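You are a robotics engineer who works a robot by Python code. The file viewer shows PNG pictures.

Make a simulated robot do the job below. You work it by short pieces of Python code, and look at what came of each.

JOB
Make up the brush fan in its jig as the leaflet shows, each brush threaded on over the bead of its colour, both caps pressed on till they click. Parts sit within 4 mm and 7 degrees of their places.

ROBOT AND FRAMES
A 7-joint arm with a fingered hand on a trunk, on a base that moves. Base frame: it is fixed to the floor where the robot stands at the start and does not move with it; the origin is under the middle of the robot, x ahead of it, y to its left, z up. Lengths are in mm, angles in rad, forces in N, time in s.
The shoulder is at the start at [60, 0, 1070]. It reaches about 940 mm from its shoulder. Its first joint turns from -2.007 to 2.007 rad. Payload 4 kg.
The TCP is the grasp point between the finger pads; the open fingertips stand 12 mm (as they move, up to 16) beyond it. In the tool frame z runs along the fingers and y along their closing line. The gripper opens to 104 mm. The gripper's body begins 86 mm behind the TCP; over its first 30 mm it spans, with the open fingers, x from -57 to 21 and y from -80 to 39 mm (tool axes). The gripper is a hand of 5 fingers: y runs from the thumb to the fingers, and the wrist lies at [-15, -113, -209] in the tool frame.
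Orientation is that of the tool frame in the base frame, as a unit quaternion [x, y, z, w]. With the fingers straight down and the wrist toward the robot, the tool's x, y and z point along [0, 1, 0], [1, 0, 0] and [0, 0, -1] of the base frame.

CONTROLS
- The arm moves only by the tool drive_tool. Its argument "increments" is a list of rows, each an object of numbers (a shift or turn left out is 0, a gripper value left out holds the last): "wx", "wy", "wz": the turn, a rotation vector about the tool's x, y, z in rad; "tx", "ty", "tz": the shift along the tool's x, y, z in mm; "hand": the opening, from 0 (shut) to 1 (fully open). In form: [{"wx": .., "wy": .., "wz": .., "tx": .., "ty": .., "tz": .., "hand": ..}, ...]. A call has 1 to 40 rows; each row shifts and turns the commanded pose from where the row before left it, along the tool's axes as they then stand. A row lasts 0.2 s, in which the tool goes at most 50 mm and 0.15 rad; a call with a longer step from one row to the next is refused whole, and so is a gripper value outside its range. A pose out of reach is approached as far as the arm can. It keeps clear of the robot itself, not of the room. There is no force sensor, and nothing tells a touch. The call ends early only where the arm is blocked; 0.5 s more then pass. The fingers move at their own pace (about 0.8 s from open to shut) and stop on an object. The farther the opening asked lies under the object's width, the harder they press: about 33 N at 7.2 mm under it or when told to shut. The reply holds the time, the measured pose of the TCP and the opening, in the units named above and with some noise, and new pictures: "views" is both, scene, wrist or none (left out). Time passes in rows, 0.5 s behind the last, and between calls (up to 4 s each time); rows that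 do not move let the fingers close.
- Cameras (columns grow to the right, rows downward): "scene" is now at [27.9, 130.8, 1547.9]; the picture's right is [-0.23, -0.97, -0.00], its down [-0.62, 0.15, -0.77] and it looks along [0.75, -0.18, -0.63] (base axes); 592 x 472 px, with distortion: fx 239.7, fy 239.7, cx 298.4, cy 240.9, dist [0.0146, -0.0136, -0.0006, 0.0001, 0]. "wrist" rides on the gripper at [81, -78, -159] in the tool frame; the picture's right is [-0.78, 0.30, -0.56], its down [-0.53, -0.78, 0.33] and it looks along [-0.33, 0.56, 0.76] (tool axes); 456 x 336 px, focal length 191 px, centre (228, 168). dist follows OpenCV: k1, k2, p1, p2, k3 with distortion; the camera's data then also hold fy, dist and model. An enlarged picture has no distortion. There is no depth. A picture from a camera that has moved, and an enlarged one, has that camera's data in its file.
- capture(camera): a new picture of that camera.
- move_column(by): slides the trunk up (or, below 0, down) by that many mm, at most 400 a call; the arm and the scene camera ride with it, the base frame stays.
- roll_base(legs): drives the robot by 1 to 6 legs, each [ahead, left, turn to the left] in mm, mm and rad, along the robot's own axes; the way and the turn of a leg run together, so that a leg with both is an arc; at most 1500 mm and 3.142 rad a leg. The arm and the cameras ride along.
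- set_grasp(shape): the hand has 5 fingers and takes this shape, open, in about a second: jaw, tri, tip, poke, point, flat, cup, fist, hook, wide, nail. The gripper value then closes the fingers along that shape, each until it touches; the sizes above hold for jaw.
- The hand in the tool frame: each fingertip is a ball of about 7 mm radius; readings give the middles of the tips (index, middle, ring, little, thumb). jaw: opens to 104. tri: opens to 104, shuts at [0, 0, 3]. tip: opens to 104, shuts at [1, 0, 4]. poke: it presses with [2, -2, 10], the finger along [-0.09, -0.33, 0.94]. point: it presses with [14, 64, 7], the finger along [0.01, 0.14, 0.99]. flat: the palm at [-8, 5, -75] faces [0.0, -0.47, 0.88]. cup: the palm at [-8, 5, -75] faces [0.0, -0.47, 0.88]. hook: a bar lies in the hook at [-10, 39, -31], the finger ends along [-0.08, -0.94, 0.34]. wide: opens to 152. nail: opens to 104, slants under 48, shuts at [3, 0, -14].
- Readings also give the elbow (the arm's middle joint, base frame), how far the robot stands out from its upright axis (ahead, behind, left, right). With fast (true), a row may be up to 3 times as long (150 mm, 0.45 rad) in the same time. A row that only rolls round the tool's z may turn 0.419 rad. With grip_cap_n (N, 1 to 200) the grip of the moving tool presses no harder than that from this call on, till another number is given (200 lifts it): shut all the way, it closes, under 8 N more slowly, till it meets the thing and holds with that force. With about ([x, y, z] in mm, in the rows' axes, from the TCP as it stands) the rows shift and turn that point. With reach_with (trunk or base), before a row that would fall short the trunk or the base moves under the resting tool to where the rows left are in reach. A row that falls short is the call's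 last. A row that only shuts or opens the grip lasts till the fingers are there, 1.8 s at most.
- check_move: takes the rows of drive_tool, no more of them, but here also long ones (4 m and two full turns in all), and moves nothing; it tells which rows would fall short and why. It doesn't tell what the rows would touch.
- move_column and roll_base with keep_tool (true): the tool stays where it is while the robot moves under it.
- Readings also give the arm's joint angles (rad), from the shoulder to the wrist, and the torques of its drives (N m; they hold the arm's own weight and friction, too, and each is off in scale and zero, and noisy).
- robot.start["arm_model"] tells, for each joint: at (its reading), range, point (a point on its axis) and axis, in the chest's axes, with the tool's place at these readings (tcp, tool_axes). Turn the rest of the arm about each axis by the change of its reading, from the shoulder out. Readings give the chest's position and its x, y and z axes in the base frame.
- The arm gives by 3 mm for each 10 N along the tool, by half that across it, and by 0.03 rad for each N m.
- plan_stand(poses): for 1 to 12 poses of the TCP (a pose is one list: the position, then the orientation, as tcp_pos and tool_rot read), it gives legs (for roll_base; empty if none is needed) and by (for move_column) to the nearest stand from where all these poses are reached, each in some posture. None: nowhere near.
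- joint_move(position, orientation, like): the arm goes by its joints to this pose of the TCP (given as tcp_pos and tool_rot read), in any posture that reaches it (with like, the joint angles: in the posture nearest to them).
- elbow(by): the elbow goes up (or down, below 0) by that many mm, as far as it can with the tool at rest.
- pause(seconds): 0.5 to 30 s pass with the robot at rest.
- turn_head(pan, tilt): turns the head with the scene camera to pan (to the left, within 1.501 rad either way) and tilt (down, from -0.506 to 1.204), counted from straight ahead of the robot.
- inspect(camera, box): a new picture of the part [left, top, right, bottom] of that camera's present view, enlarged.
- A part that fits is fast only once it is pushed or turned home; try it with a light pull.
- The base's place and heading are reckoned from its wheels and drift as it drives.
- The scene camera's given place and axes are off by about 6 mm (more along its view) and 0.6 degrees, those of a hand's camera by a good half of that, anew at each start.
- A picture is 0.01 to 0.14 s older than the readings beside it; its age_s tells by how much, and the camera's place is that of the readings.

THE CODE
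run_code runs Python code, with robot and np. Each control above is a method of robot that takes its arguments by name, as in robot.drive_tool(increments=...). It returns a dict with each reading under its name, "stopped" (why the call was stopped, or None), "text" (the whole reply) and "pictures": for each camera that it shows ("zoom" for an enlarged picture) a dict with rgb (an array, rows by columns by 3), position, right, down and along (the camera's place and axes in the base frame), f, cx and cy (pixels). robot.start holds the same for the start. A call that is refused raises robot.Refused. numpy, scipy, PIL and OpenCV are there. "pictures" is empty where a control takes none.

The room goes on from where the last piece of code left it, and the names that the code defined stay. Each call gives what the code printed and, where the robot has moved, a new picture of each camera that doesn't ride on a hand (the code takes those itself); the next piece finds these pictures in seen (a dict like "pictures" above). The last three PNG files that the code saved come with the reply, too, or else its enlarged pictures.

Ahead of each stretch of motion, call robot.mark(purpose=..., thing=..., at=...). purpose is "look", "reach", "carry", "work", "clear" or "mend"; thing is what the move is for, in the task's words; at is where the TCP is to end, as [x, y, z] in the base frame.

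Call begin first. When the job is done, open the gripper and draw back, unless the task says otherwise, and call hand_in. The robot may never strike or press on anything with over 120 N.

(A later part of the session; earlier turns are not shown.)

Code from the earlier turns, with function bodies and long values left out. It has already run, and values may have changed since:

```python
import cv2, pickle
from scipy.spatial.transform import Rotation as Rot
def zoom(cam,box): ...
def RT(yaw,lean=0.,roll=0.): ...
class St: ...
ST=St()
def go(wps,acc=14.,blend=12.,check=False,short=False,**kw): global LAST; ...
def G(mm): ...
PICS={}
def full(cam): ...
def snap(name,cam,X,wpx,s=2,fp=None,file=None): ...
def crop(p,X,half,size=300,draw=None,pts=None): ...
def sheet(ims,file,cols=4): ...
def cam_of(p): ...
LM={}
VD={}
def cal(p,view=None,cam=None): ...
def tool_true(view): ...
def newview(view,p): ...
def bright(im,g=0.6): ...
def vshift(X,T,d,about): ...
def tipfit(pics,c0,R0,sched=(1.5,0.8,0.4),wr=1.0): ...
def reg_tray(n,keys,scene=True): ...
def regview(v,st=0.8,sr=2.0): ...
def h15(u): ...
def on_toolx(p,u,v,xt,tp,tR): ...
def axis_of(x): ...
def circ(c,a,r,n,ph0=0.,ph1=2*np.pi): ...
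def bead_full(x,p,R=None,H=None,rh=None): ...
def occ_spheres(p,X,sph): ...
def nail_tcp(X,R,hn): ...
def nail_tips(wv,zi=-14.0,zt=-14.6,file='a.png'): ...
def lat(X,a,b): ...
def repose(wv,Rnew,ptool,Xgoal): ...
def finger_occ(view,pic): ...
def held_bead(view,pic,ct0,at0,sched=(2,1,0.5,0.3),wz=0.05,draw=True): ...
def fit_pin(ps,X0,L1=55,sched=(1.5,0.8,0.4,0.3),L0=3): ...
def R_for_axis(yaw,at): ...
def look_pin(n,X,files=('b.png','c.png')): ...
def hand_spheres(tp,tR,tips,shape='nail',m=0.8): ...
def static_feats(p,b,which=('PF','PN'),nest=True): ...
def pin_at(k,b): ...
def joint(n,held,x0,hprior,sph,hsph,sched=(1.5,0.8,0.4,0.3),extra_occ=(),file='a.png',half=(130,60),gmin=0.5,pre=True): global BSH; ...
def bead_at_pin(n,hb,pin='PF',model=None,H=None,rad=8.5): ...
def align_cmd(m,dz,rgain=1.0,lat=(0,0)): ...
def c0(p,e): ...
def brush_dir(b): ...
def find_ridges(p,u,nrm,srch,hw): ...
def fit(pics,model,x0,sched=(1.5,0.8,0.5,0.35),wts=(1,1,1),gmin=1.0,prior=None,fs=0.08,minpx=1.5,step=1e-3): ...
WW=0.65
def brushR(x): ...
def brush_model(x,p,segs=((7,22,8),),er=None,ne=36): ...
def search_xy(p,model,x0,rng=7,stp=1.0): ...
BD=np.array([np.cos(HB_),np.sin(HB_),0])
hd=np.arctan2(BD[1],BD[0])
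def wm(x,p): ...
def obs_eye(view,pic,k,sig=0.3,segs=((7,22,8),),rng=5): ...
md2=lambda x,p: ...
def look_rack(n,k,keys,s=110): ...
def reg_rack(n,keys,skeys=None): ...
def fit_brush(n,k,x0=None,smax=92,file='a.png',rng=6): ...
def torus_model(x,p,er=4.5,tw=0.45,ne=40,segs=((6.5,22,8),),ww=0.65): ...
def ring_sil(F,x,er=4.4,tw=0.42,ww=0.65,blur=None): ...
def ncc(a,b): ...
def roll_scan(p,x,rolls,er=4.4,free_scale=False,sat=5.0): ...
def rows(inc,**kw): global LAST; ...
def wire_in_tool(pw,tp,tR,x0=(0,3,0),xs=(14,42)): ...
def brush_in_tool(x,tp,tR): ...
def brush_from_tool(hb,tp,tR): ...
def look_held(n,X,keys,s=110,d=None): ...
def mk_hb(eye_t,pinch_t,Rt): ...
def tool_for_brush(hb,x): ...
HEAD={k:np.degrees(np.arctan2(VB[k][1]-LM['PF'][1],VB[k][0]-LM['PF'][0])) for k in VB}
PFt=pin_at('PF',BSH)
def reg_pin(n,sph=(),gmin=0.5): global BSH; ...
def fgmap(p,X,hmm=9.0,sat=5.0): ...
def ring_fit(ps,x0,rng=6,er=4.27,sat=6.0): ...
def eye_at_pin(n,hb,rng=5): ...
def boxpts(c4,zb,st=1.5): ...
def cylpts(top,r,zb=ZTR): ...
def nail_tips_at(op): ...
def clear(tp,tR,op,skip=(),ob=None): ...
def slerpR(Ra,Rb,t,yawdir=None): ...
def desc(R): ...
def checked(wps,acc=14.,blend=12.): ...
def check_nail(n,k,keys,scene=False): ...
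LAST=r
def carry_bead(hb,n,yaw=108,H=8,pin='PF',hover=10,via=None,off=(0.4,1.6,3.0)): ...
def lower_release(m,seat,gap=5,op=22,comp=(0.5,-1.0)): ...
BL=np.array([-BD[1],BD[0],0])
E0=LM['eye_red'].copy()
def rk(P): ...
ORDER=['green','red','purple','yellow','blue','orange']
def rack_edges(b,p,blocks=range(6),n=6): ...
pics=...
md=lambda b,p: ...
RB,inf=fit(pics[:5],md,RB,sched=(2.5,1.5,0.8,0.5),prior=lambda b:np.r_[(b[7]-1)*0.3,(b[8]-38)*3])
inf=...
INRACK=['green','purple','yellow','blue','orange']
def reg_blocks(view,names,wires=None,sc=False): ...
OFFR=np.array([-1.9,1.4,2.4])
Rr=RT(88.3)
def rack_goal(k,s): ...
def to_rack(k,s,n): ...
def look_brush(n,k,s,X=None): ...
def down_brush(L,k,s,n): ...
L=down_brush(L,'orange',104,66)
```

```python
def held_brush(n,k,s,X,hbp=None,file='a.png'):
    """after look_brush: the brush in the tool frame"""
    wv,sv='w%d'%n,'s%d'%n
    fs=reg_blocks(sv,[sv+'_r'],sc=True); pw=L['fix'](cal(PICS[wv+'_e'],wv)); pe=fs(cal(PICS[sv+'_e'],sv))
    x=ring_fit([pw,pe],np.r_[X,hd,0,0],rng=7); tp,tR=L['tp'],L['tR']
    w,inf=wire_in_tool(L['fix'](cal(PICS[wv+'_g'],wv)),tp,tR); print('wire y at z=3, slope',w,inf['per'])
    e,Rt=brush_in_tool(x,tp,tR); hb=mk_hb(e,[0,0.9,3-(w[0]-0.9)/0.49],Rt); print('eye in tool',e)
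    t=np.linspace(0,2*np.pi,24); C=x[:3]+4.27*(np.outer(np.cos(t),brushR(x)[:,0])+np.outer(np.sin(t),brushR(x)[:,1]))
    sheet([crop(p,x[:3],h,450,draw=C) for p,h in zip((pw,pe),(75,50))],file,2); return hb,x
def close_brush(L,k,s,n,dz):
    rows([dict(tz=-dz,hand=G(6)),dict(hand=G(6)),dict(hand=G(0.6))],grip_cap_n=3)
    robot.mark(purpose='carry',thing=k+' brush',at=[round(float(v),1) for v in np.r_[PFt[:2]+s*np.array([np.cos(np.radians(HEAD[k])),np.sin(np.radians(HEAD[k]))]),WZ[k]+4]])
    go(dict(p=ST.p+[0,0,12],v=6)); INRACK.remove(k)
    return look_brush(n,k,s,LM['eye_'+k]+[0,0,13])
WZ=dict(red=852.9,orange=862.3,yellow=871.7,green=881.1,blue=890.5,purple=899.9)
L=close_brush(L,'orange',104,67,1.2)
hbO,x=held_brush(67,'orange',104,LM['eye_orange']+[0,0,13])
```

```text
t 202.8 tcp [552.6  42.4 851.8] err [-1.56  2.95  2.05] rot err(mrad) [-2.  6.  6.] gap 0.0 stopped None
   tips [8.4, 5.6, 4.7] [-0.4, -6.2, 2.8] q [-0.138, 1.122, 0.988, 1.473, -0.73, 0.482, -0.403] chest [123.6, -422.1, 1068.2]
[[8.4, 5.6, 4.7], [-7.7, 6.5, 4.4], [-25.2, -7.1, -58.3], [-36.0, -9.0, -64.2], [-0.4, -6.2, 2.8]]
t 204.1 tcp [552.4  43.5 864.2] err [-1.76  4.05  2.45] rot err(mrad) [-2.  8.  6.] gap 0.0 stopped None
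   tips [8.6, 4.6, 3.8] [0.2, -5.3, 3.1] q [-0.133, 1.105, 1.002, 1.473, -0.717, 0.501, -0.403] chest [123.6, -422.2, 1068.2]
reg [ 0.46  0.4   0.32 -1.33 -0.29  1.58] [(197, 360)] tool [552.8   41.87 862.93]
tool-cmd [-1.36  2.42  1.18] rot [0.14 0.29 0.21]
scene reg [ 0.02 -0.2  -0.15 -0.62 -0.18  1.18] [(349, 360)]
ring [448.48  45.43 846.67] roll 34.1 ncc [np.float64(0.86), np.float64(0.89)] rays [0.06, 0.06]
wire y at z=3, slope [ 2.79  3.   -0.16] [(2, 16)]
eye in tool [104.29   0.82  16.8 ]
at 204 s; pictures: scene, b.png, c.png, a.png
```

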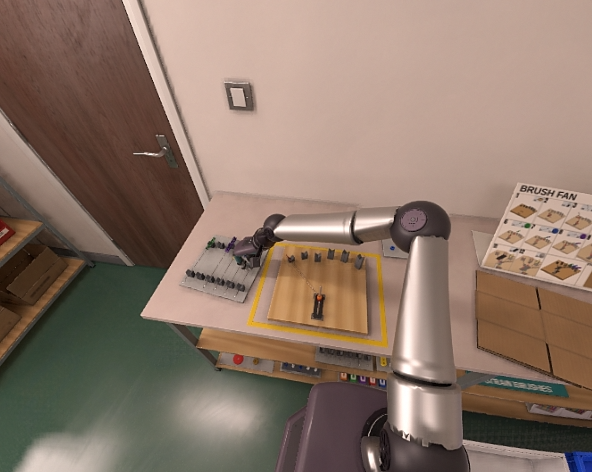

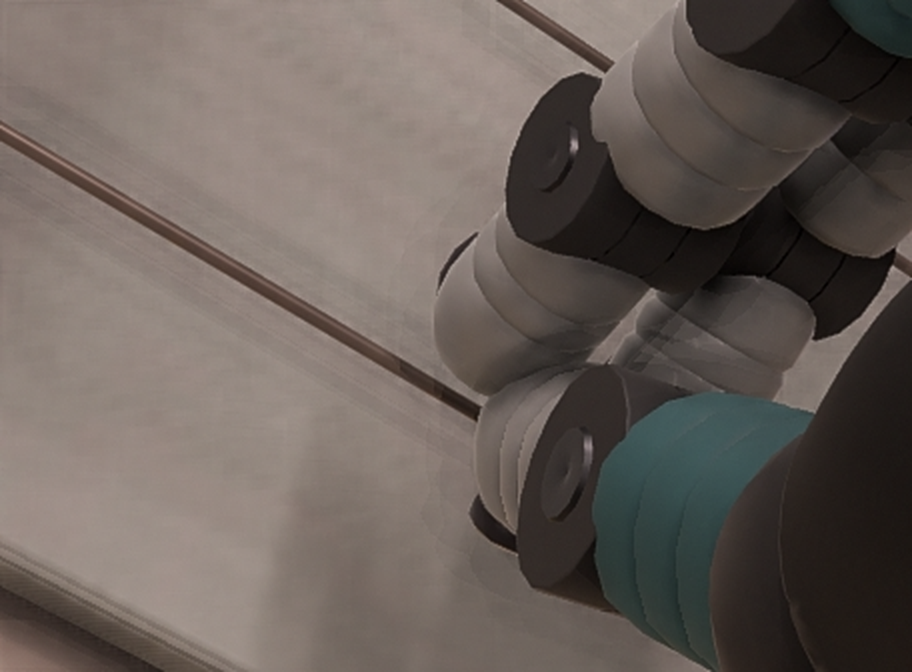

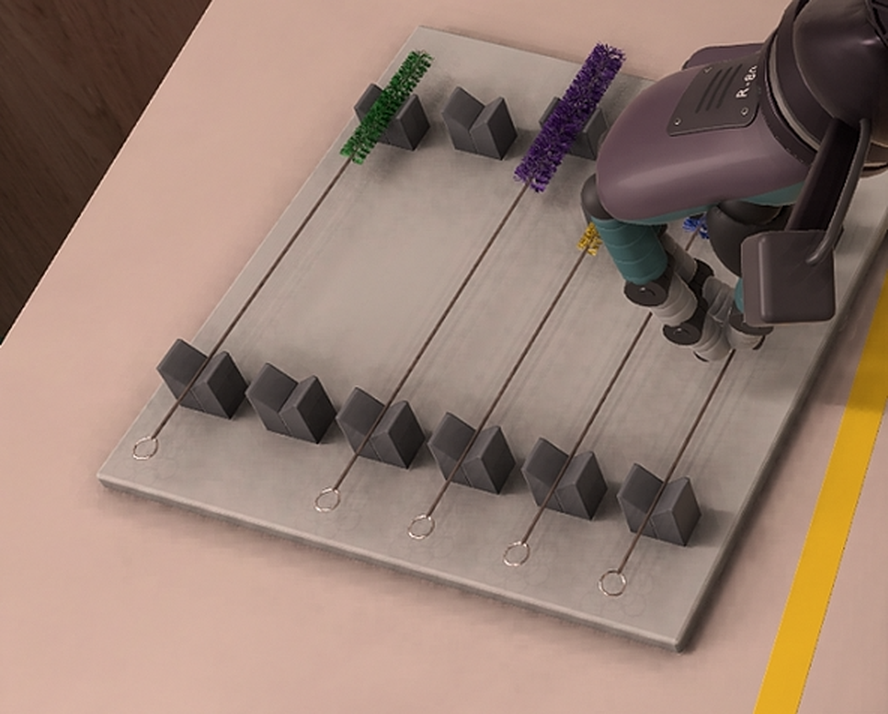

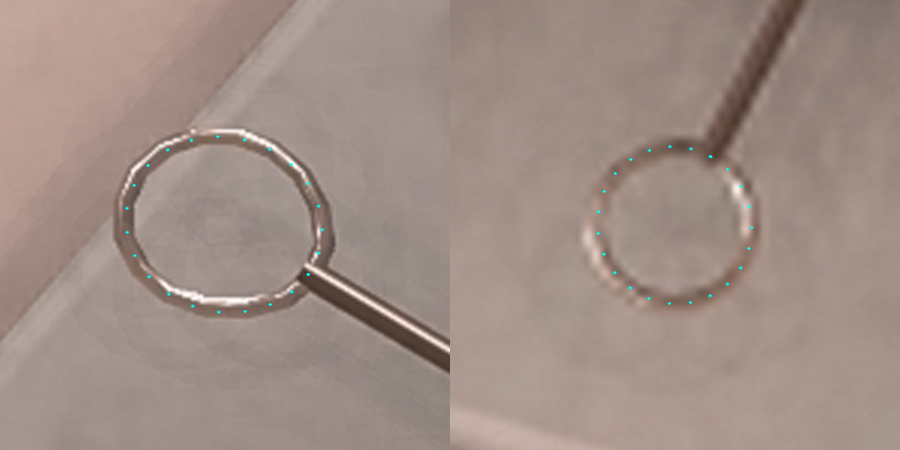

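```python
INRACK.append('orange'); LM['eye_orange']=np.array([448.5,45.45,846.57])
def rack_goal(k,s,z=850.0): return np.r_[(LM['eye_'+k]+BD*s-BL*0.8)[:2],z]
robot.mark(purpose='mend',thing='orange brush',at=[round(float(v),1) for v in rack_goal('orange',104)])
g=rack_goal('orange',104); pc=ST.p+g-L['tp']; print(pc-ST.p)
go([dict(p=ST.p+[0,0,-1.5],hand=G(12),v=8),dict(p=pc+[0,0,4],v=5),dict(p=pc,v=3)],blend=1)
L=look_brush(68,'orange',104); print('goal - tool',g-L['tp'],LAST['fingertips'])
x,inf=wire_in_tool(L['fix'](cal(PICS['w68_g'],'w68')),L['tp'],L['tR']); print('wire y at z=3, slope',x,inf['per'])
```

```text
[ -0.36  -0.23 -12.93]
t 205.2 tcp [551.5  43.  850.4] err [-2.3   3.78  1.58] rot err(mrad) [-2.  8.  6.] gap 12.9 stopped None
   tips [8.8, 13.6, 4.0] [0.0, -12.6, 2.8] q [-0.143, 1.122, 0.981, 1.473, -0.726, 0.476, -0.403] chest [123.6, -422.1, 1068.2]
reg [-0.24 -0.17  1.24 -3.07 -2.93  2.76] [(204, 378)] tool [552.09  42.47 848.96]
tool-cmd [-1.7   3.26  0.14] rot [0.27 0.4  0.23]
goal - tool [ 0.34 -0.83  1.04] [[8.8, 13.6, 4.0], [-8.8, 12.8, 4.3], [-24.4, -6.4, -56.4], [-35.2, -8.2, -61.9], [0.0, -12.6, 2.8]]
wire y at z=3, slope [ 0.33  3.   -0.  ] [(16, 16)]
at 205 s; pictures: scene, a.png, b.png, c.png
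```

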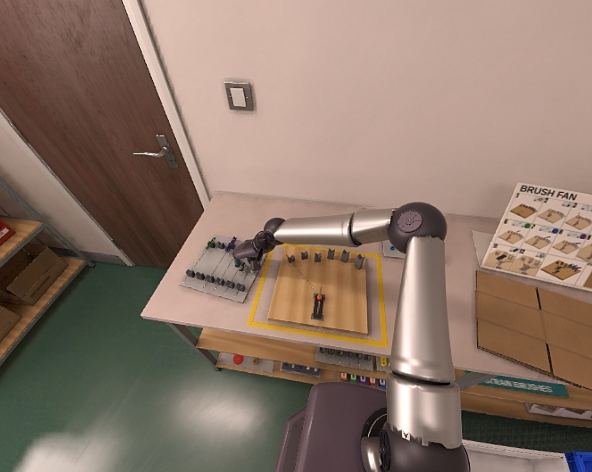

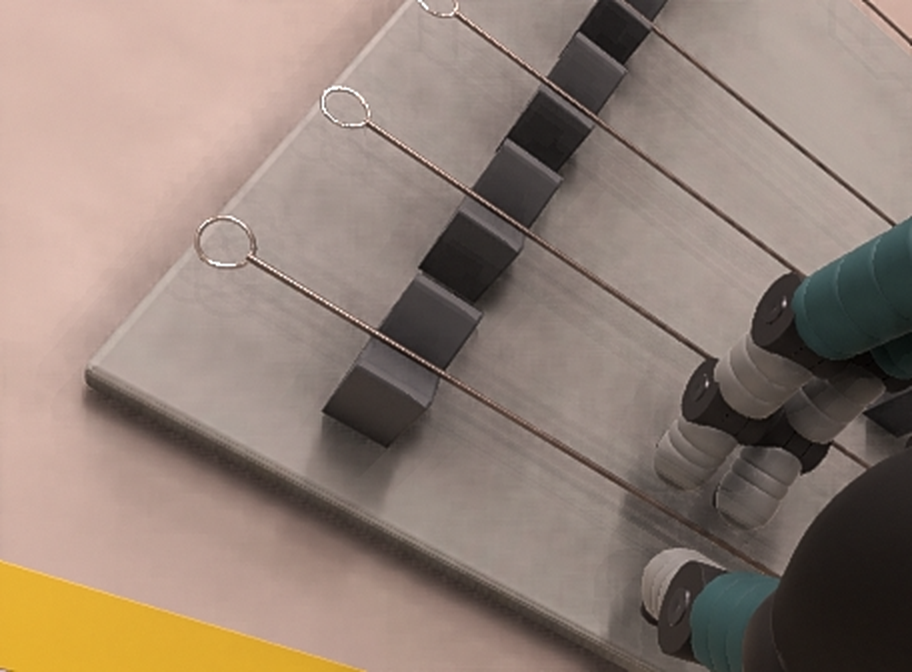

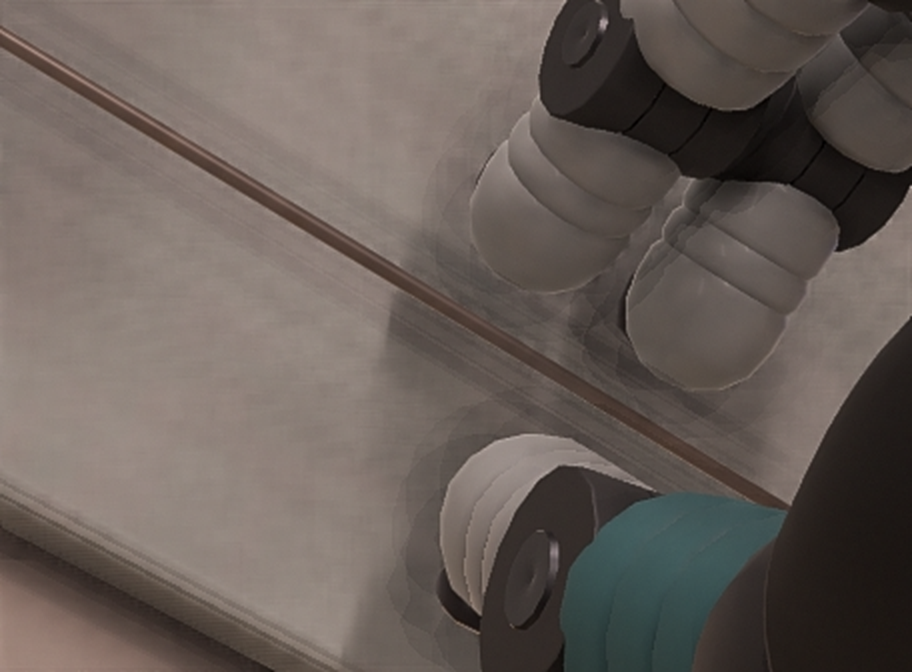

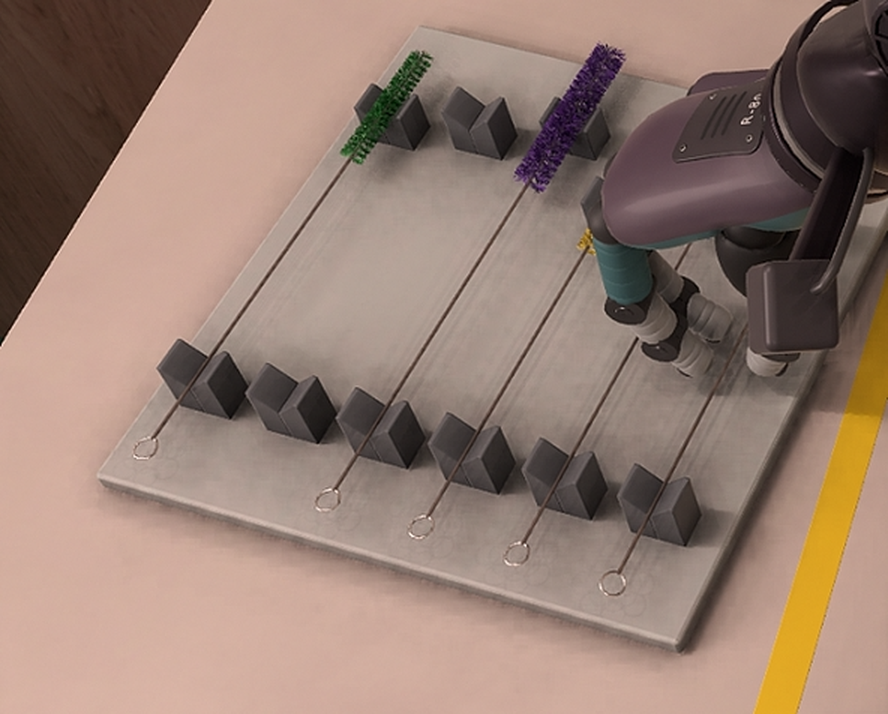

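```python
rows([dict(tz=-0.6,ty=-0.5,hand=G(6)),dict(hand=G(6)),dict(hand=G(0.6))],grip_cap_n=1.5)
INRACK.remove('orange')
L=look_brush(69,'orange',104); hbO,x=held_brush(69,'orange',104,LM['eye_orange']+[0,0,1])
snap('w69_z','wrist',L['tp']+L['tR']@[6,0,3],45,file='c.png')
```

```text
t 207.9 tcp [551.8  43.1 850.1] err [-1.98  4.38  0.68] rot err(mrad) [-2.  6.  6.] gap 0.0 stopped None
   tips [8.5, 4.9, 5.0] [0.4, -7.4, 3.3] q [-0.141, 1.121, 0.981, 1.477, -0.726, 0.475, -0.401] chest [123.6, -422.1, 1068.2]
[[8.5, 4.9, 5.0], [-7.9, 4.3, 3.1], [-24.7, -6.8, -57.5], [-36.2, -7.6, -63.7], [0.4, -7.4, 3.3]]
reg [-0.6  -0.36  0.11 -3.47 -1.5   1.88] [(196, 360)] tool [551.69  41.58 849.16]
tool-cmd [-2.09  2.86 -0.27] rot [0.23 0.4  0.23]
scene reg [-0.03 -0.17 -0.16 -0.68 -0.2   1.22] [(349, 360)]
ring [448.52  38.89 851.89] roll 38.7 ncc [np.float64(0.85), np.float64(0.86)] rays [0.16, 0.16]
wire y at z=3, slope [ 3.75  3.   -0.07] [(14, 16)]
eye in tool [103.08  -5.33  -2.03]
at 208 s; pictures: scene, b.png, a.png, c.png
```

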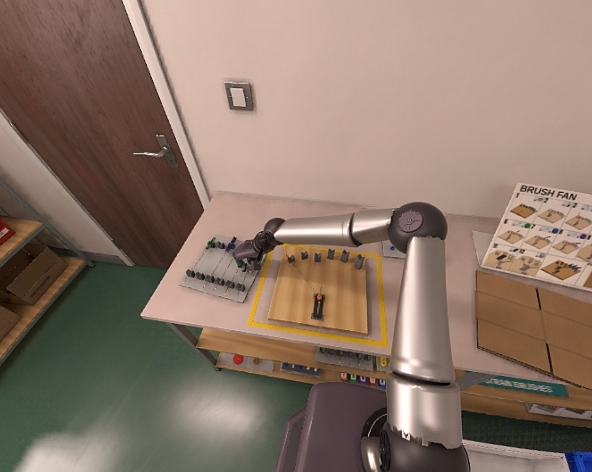

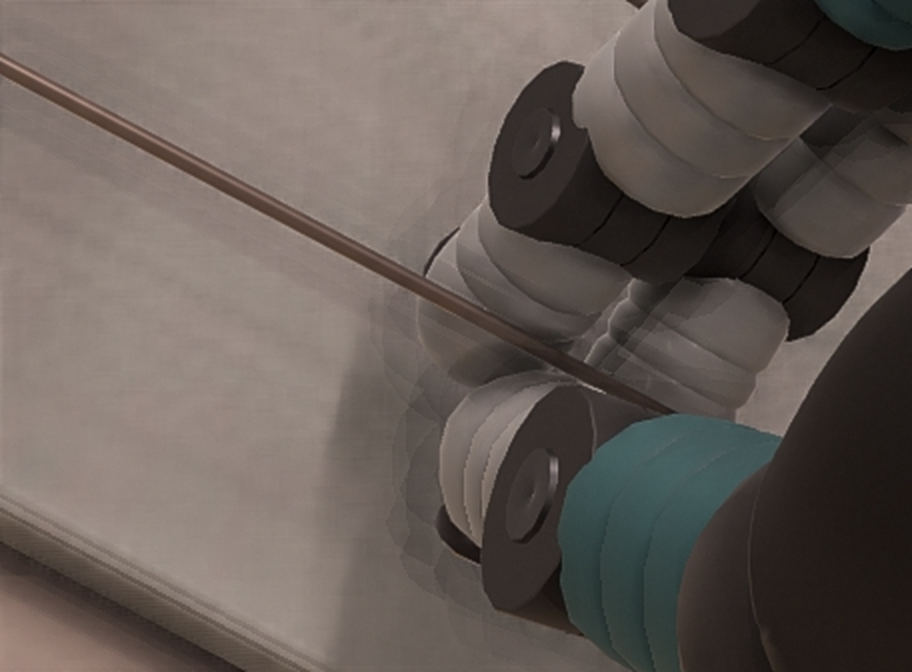

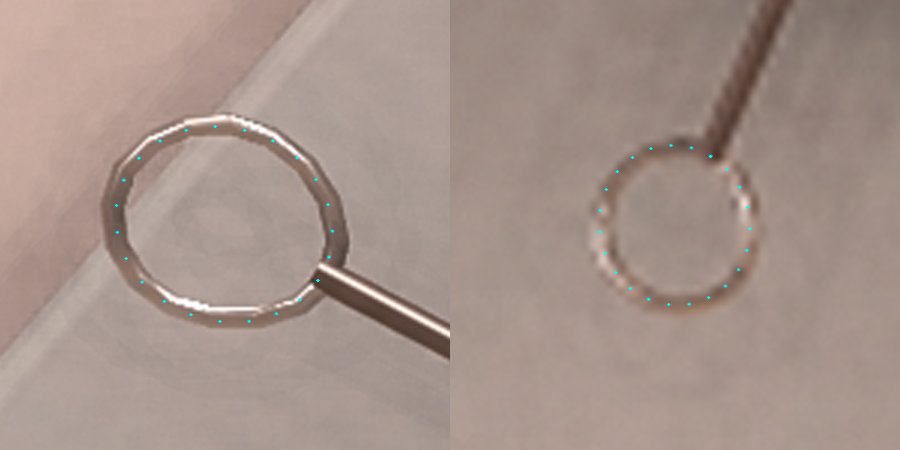

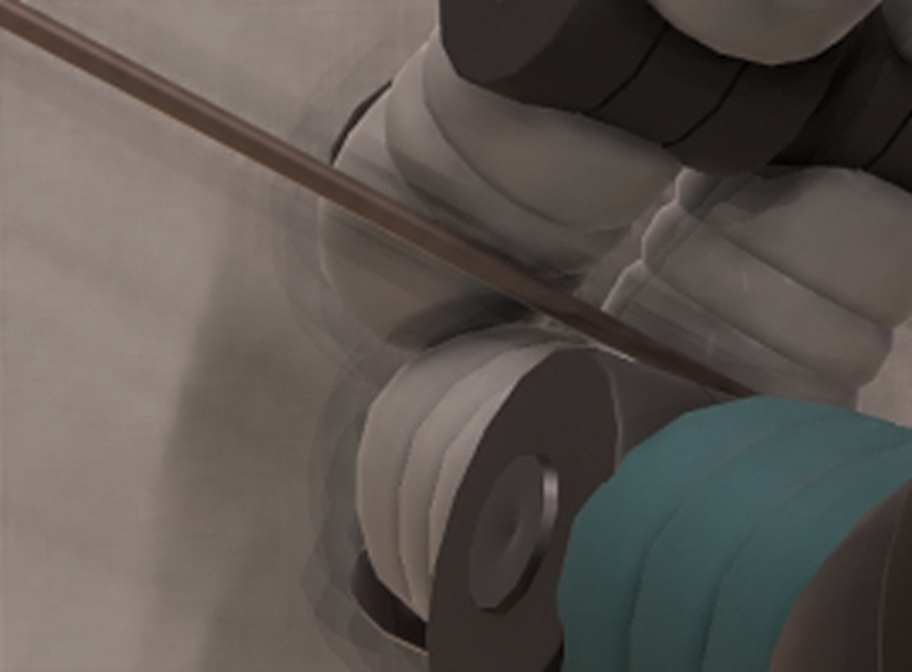

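```python
def tipsep(L,n,file='c.png'):
    tp,tR=L['tp'],L['tR']; pw=L['fix'](cal(snap('w%d_z'%n,'wrist',tp+tR@[6,0,3],52),'w%d'%n)); ft=np.array(LAST['fingertips']); ims=[]; out=[]
    for j,ax,R0,th in ((0,[0.9,-0.35,0.3],6.8,0.25),(4,[0.5,0.6,0.6],7.85,0.2)):
        c=tp+tR@(ft[j]+[0,1,0]); pw['_ax']=tR@np.array(ax); pw['_th']=th
        x,inf,md=tipfit([pw],c,R0); o=tR.T@(pw['position']-tp); d=tR.T@(x[:3]-tp)-o; out.append(o+d*(3-o[2])/d[2]); print(j,out[-1],round(x[3],2),inf['per']); ims.append(md(x,pw)[0])
    print('separation',round(out[0][1]-out[1][1],2)); sheet([bright(crop(pw,tp+tR@[6,0,3],150,800,draw=np.vstack(ims)))],file,1); return out
rows([dict(hand=G(4)),dict(tz=-0.9,hand=G(8)),dict(hand=G(8)),dict(hand=G(2.0))],grip_cap_n=3)
L=look_brush(70,'orange',104); hbO,x=held_brush(70,'orange',104,LM['eye_orange']+[0,0,0.5]); tipsep(L,70)
```

```text
t 210.2 tcp [553.2  42.9 850.9] err [-0.58  4.18  0.58] rot err(mrad) [-2.  6.  6.] gap 0.0 stopped None
   tips [8.9, 7.0, 3.5] [-0.1, -6.0, 3.3] q [-0.14, 1.119, 0.984, 1.478, -0.724, 0.478, -0.403] chest [123.6, -422.1, 1068.2]
[[8.9, 7.0, 3.5], [-9.3, 7.6, 4.7], [-24.7, -6.8, -57.5], [-35.7, -8.4, -64.6], [-0.1, -6.0, 3.3]]
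reg [-1.22 -0.85  0.61 -2.38 -0.93  1.67] [(194, 360)] tool [551.94  41.24 851.33]
tool-cmd [-1.84  2.53  1.01] rot [0.24 0.33 0.22]
scene reg [ 0.   -0.17 -0.15 -0.62 -0.21  1.25] [(344, 360)]
ring [448.59  44.21 847.71] roll 15.8 ncc [np.float64(0.84), np.float64(0.9)] rays [0.0, 0.0]
wire y at z=3, slope [ 0.02  3.   -0.  ] [(16, 16)]
eye in tool [103.37   0.28   4.24]
0 [8.9  6.92 3.  ] 6.76 [(10, 21)]
4 [-0.39 -5.36  3.  ] 7.79 [(19, 21)]
separation 12.28
at 210 s; pictures: scene, b.png, a.png, c.png
```

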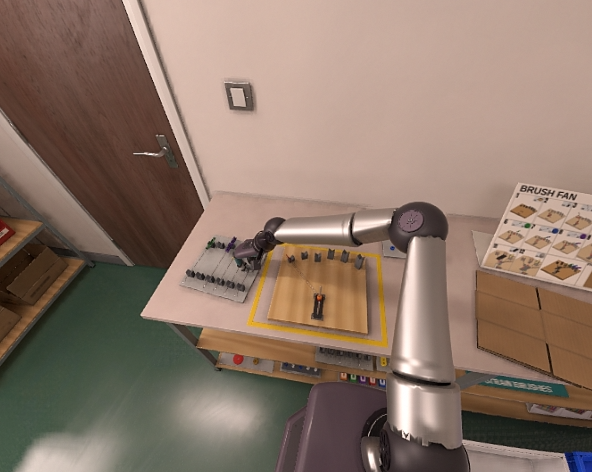

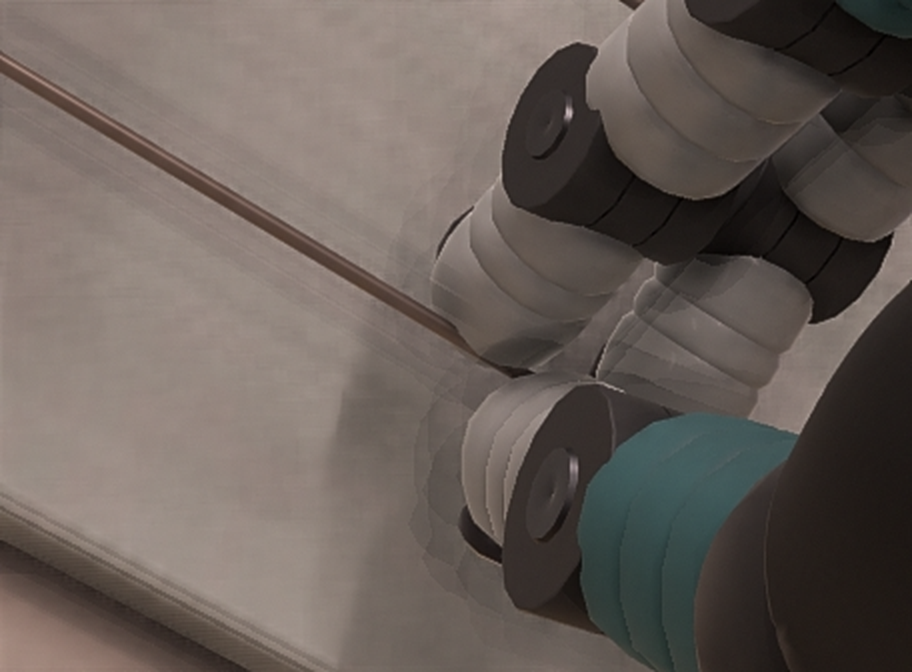

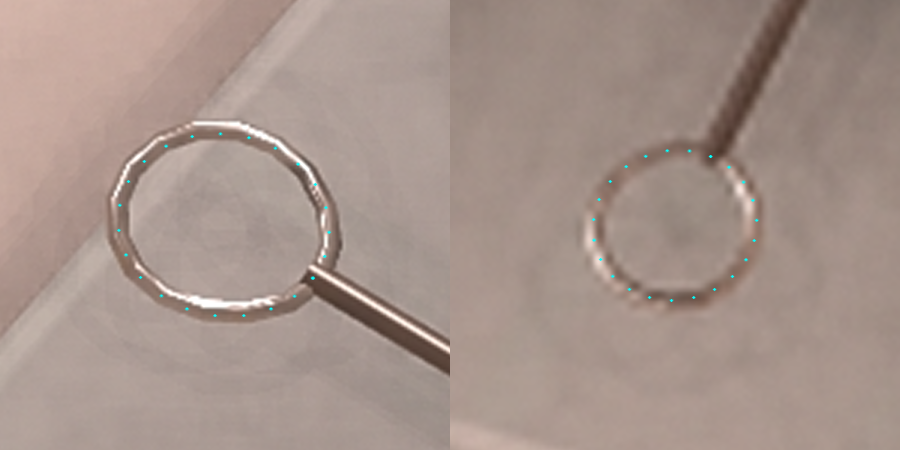

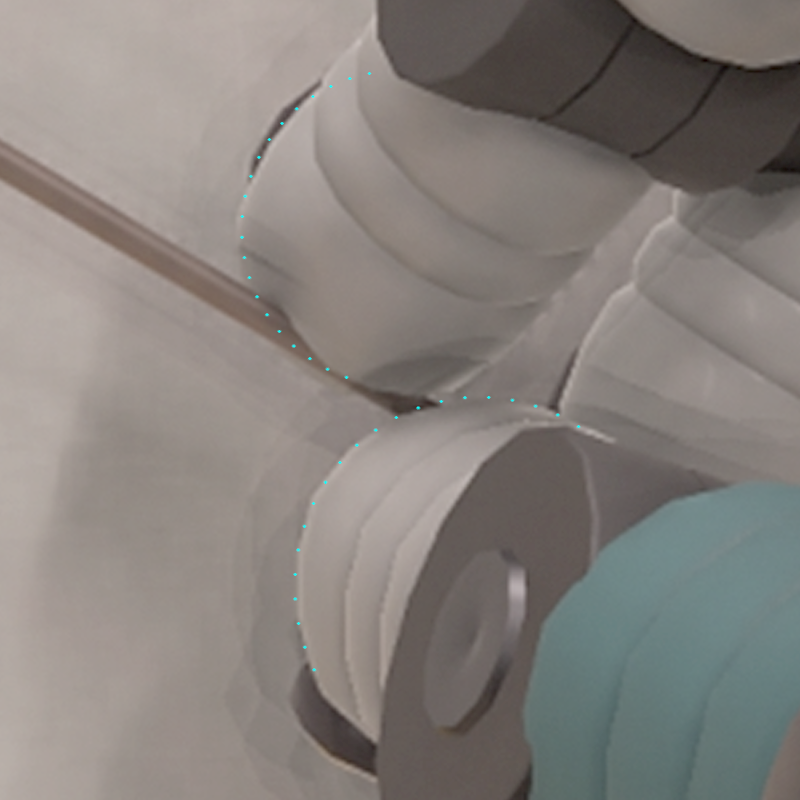

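```python
robot.mark(purpose='carry',thing='orange brush',at=[598,-161,866])
def quick(n,L):
    """the wire in the tool frame from one hand-camera picture"""
    v='w%d'%n; fw=full('wrist'); o,M=cam_of(cal(dict(fw,cam='wrist'))) if False else (None,None)
    a=zoom('wrist',[178,160,254,216]); a['cam']='wrist'; PICS[v+'_q']=a; newview(v+'q',a); tp,tR=tool_true(v+'q'); q=cal(a,v+'q')
    w,inf=wire_in_tool(q,tp,tR); print('t',LAST['clock'],'wire y at z=3, slope',w.round(3).tolist(),inf['per']); return a
a0=quick(70,L)
go(dict(p=ST.p+[0,0,4],v=4)); a1=quick(71,L)
sheet([cv2.resize(a['rgb'],(684,504)) for a in (a0,a1)],'a.png',2)
```

```text
t 210.2 wire y at z=3, slope [0.034, 3.0, -0.004] [(15, 16)]
t 211.6 tcp [551.8  42.1 855.7] err [-1.98  3.38  1.38] rot err(mrad) [-2.  6.  6.] gap 0.0 stopped None
   tips [7.8, 5.6, 3.5] [0.0, -5.1, 1.7] q [-0.138, 1.114, 0.988, 1.475, -0.721, 0.485, -0.403] chest [123.5, -422.1, 1068.2]
t 211.6 wire y at z=3, slope [-2.277, 3.0, 0.001] [(16, 16)]
at 212 s; pictures: scene, a.png
```

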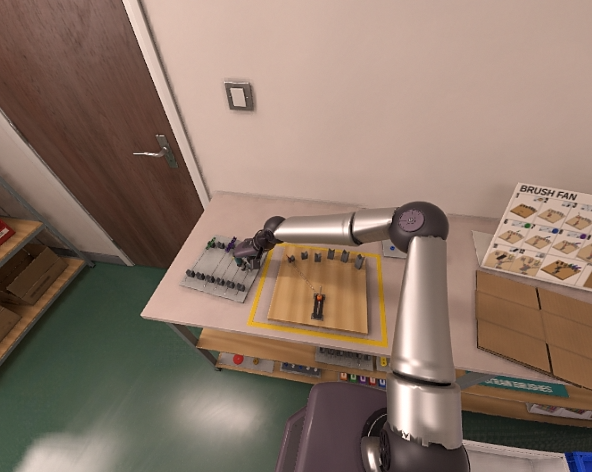

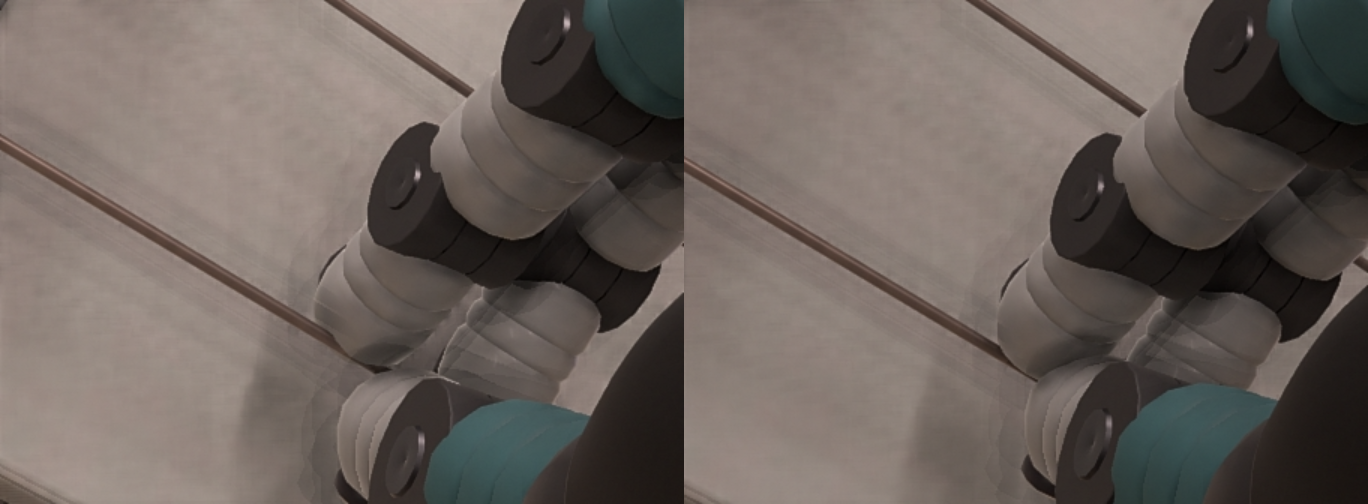

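```python
L=look_brush(71,'orange',104); _,x=held_brush(71,'orange',104,LM['eye_orange']); snap('w71_z','wrist',L['tp']+L['tR']@[6,0,3],52)
def sep_of(name,yi,yt):
    a=PICS[name]; newview('tmp',a); tp,tR=tool_true('tmp'); pw=cal(a,'tmp'); out=[]; dr=[]
    for c,ax,R0,th in (([8.9,yi,3],[0.9,-0.35,0.3],6.8,0.25),([-0.3,yt,3],[0.5,0.6,0.6],7.85,0.2)):
        c=tp+tR@np.array(c); pw['_ax']=tR@np.array(ax); pw['_th']=th
        x,inf,md=tipfit([pw],c,R0,wr=3); o=tR.T@(pw['position']-tp); d=tR.T@(x[:3]-tp)-o; out.append(o+d*(3-o[2])/d[2]); dr.append(md(x,pw)[0])
    print(name,out[0][:2],out[1][:2],'sep',round(out[0][1]-out[1][1],2),a['read']['fingertips'][0],a['read']['fingertips'][1],a['read']['fingertips'][4])
    return bright(crop(pw,tp+tR@[6,0,3],18*pw['f']/190,400,draw=np.vstack(dr)))
ims=[sep_of(*a) for a in (('w47_g',3.5,-4),('w49_g',7,-6),('w51_p',7,-6),('w67_g',5.5,-4.3),('w69_z',6,-6),('w70_z',7,-5.4),('w71_z',6,-4.5),('w68_g',14,-12))]
sheet(ims,'a.png',4)
```

```text
reg [-1.14 -1.31  0.49 -2.63 -0.11  2.18] [(199, 360)] tool [551.92  41.96 855.34]
tool-cmd [-1.86  3.24  1.02] rot [0.19 0.33 0.23]
scene reg [-0.02 -0.23 -0.13 -0.6  -0.23  1.18] [(344, 360)]
ring [448.34  45.47 846.46] roll 18.6 ncc [np.float64(0.83), np.float64(0.89)] rays [0.02, 0.02]
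wire y at z=3, slope [-2.26  3.    0.  ] [(16, 16)]
eye in tool [103.58   0.83   9.49]
w47_g [8.39 3.48] [-0.75 -4.08] sep 7.56 [9.2, 2.5, 2.9] [-8.9, 2.7, 2.8] [0.0, -4.9, 2.9]
w49_g [9.09 7.9 ] [-0.39 -5.96] sep 13.86 [8.7, 6.0, 3.6] [-9.4, 6.4, 3.2] [0.1, -7.0, 1.8]
w51_p [9.69 6.08] [-0.07 -6.16] sep 12.24 [8.7, 6.0, 3.6] [-9.4, 6.4, 3.2] [1.2, -7.3, 1.8]
w67_g [8.64 3.62] [-0.64 -4.96] sep 8.58 [8.6, 4.6, 3.8] [-8.5, 5.0, 4.1] [0.2, -5.3, 3.1]
w69_z [8.2  4.77] [ 0.19 -5.85] sep 10.62 [8.5, 4.9, 5.0] [-7.9, 4.3, 3.1] [0.4, -7.4, 3.3]
w70_z [8.8  6.67] [-0.46 -5.38] sep 12.05 [8.9, 7.0, 3.5] [-9.3, 7.6, 4.7] [-0.1, -6.0, 3.3]
w71_z [8.19 4.52] [-0.67 -4.04] sep 8.56 [7.8, 5.6, 3.5] [-8.7, 5.7, 3.2] [0.0, -5.1, 1.7]
w68_g [ 8.51 12.88] [ -0.04 -12.59] sep 25.47 [8.8, 13.6, 4.0] [-8.8, 12.8, 4.3] [0.0, -12.6, 2.8]
at 212 s; pictures: b.png, c.png, a.png
```

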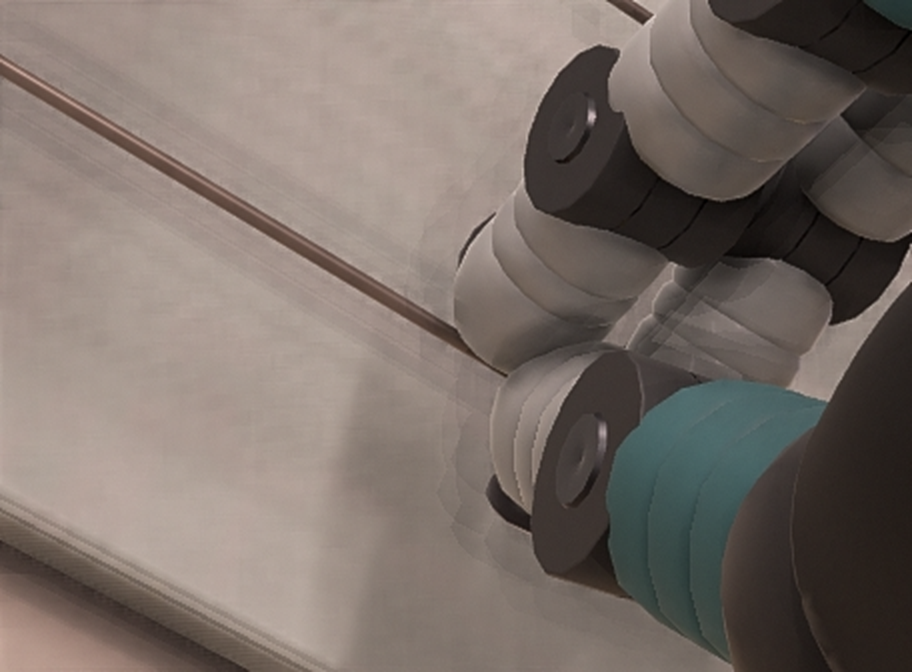

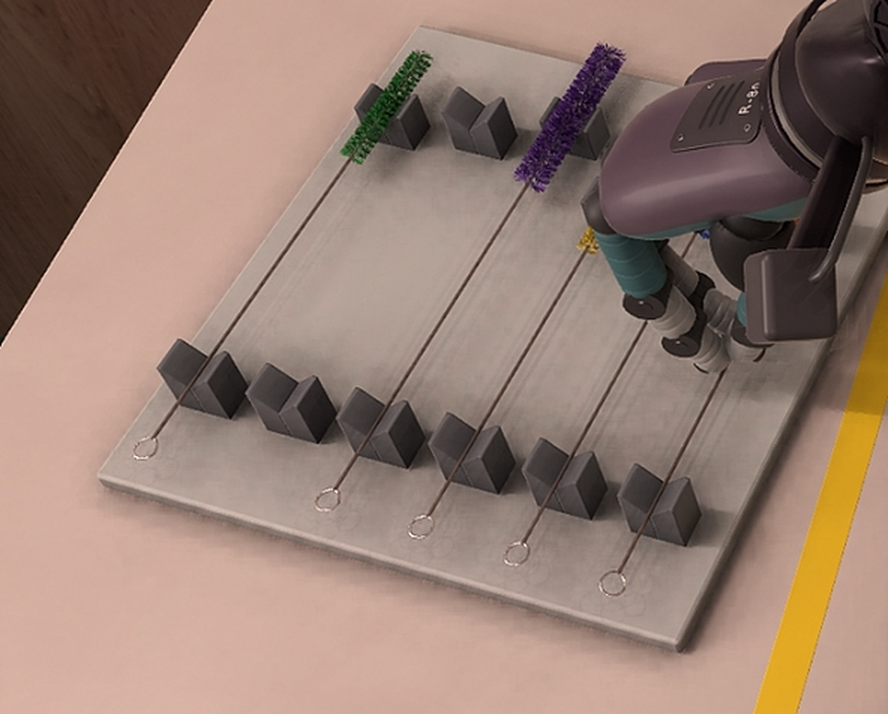

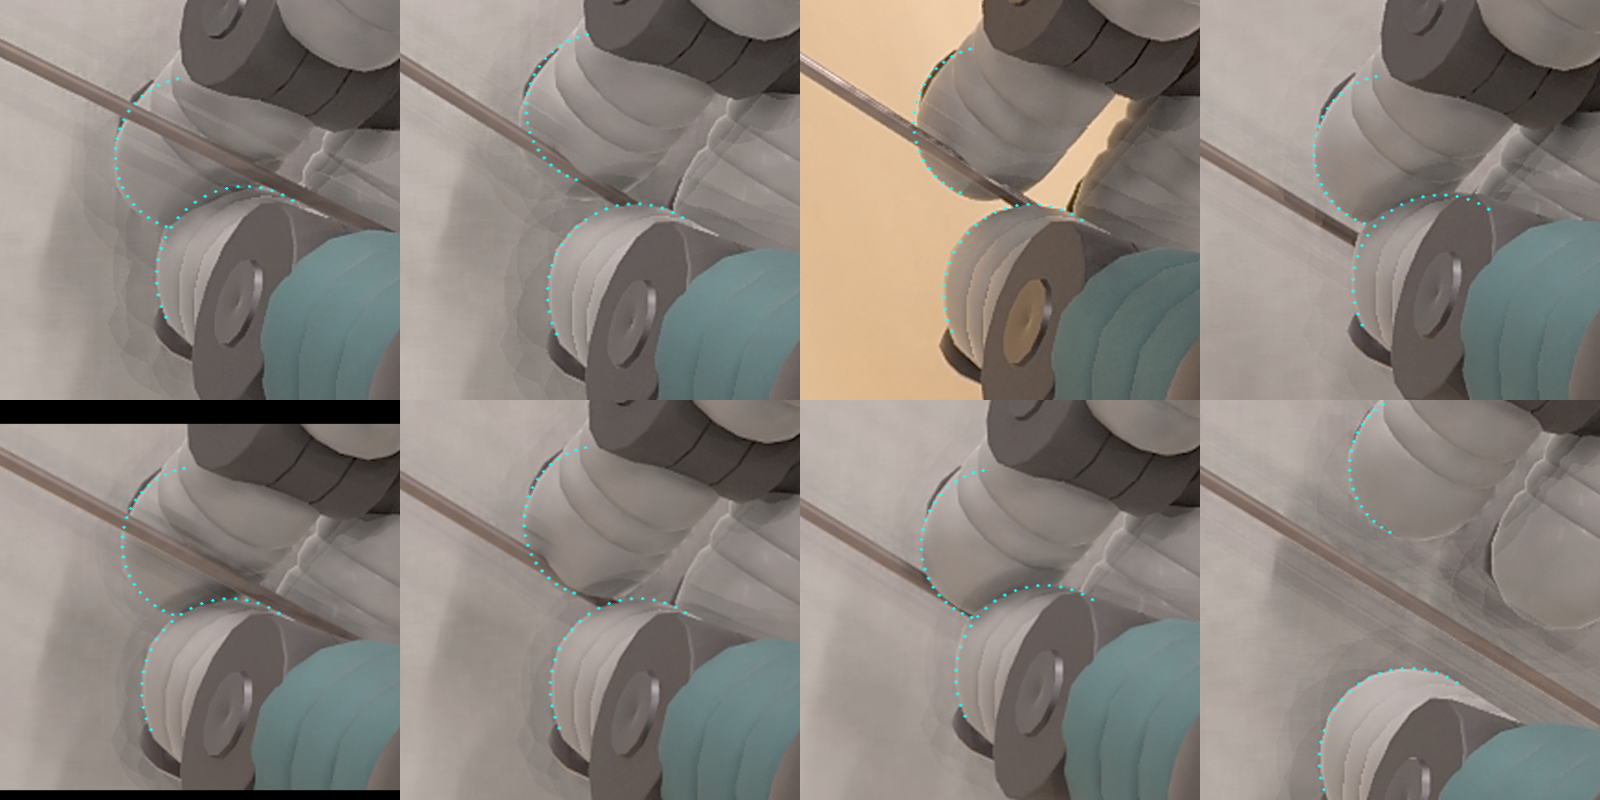

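```python
robot.mark(purpose='mend',thing='orange brush',at=[552,41.7,850.5])
go([dict(p=ST.p+[0,0,-0.5],hand=G(8),v=8),dict(p=ST.p+[0,-0.1,-4.5],v=2.5)],blend=0)
L=look_brush(72,'orange',104)
def wire_rest(L,k,s): return L['tR'].T@(LM['eye_'+k]+BD*s-L['tp'])
print('wire in tool',wire_rest(L,'orange',104),LAST['fingertips'])
```

```text
t 212.7 tcp [552.4  41.8 850. ] err [-1.38  3.18  0.18] rot err(mrad) [-2.  6.  6.] gap 10.1 stopped None
   tips [8.3, 10.6, 4.1] [0.3, -12.3, 2.1] q [-0.136, 1.121, 0.983, 1.478, -0.723, 0.478, -0.407] chest [123.6, -422.1, 1068.2]
reg [ 0.65  0.01  0.58 -3.66 -1.98  3.24] [(199, 360)] tool [552.81  39.89 850.48]
tool-cmd [-0.97  1.27  0.66] rot [0.2  0.28 0.23]
wire in tool [0.4  2.53 3.92] [[8.3, 10.6, 4.1], [-9.3, 11.7, 3.2], [-23.5, -6.9, -55.8], [-35.4, -7.7, -61.8], [0.3, -12.3, 2.1]]
at 213 s; pictures: scene, a.png, b.png, c.png
```

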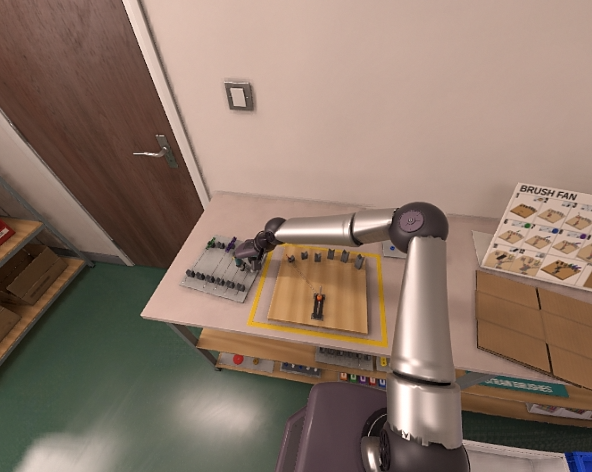

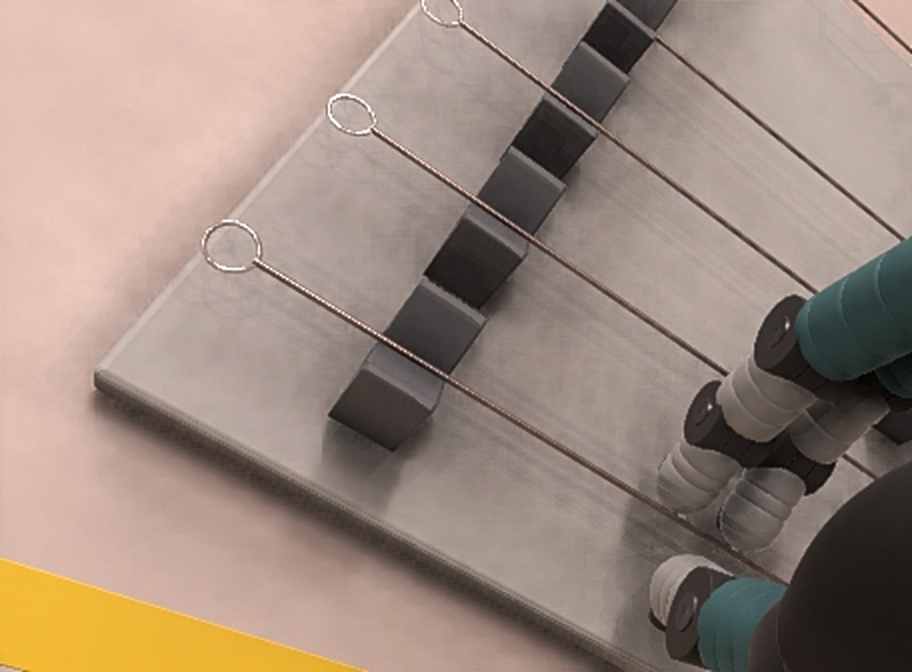

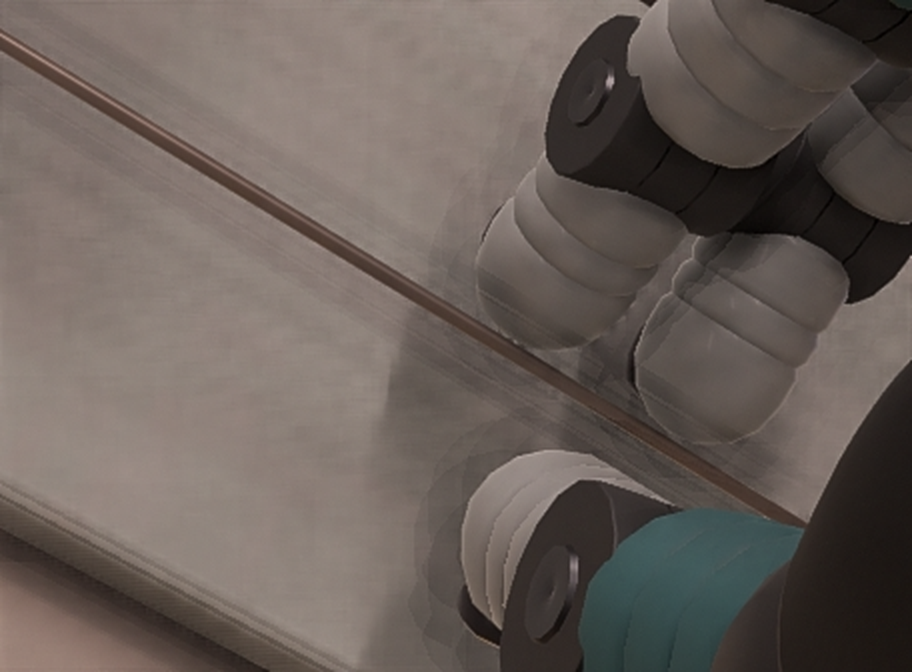

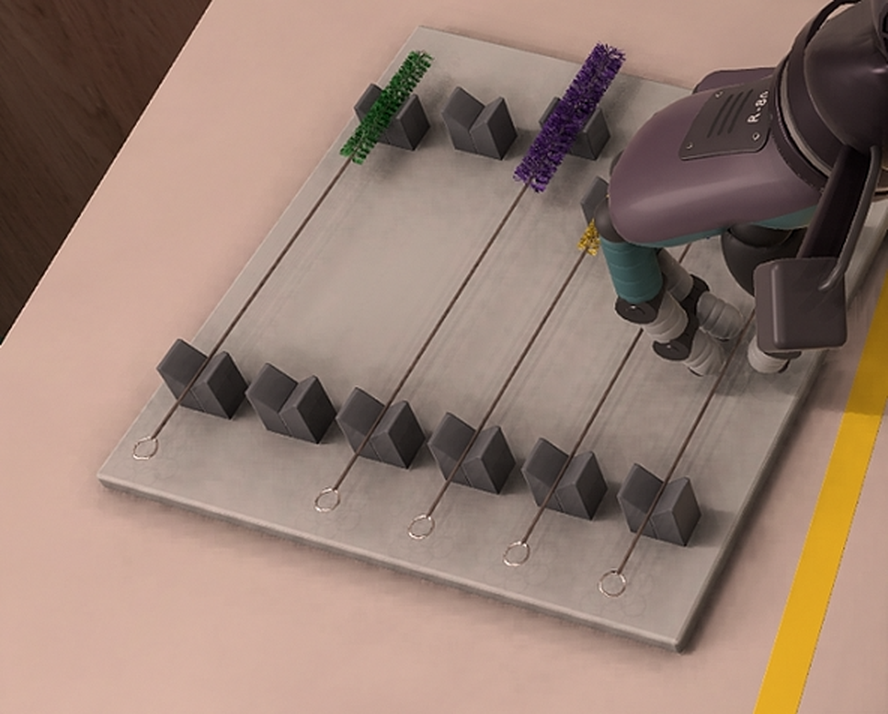

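```python
rows([dict(ty=1.5)])
L=look_brush(73,'orange',104); print('wire in tool',wire_rest(L,'orange',104))
```

```text
t 213.3 tcp [553.7  42.3 851.3] err [-0.13  2.19  1.48] rot err(mrad) [-2.  8.  6.] gap 10.2 stopped None
   tips [8.3, 10.6, 4.1] [0.3, -12.3, 2.1] q [-0.14, 1.121, 0.983, 1.475, -0.723, 0.478, -0.405] chest [123.6, -422.1, 1068.2]
[[8.3, 10.6, 4.1], [-9.3, 11.7, 3.2], [-23.5, -6.9, -55.8], [-35.4, -7.7, -61.8], [0.3, -12.3, 2.1]]
reg [-0.49 -0.22 -0.32 -3.57  0.47  2.58] [(195, 360)] tool [552.42  41.46 850.3 ]
tool-cmd [-1.41  1.35  0.47] rot [0.2  0.4  0.24]
wire in tool [-0.04  0.96  3.73]
at 213 s; pictures: scene, a.png, b.png, c.png
```

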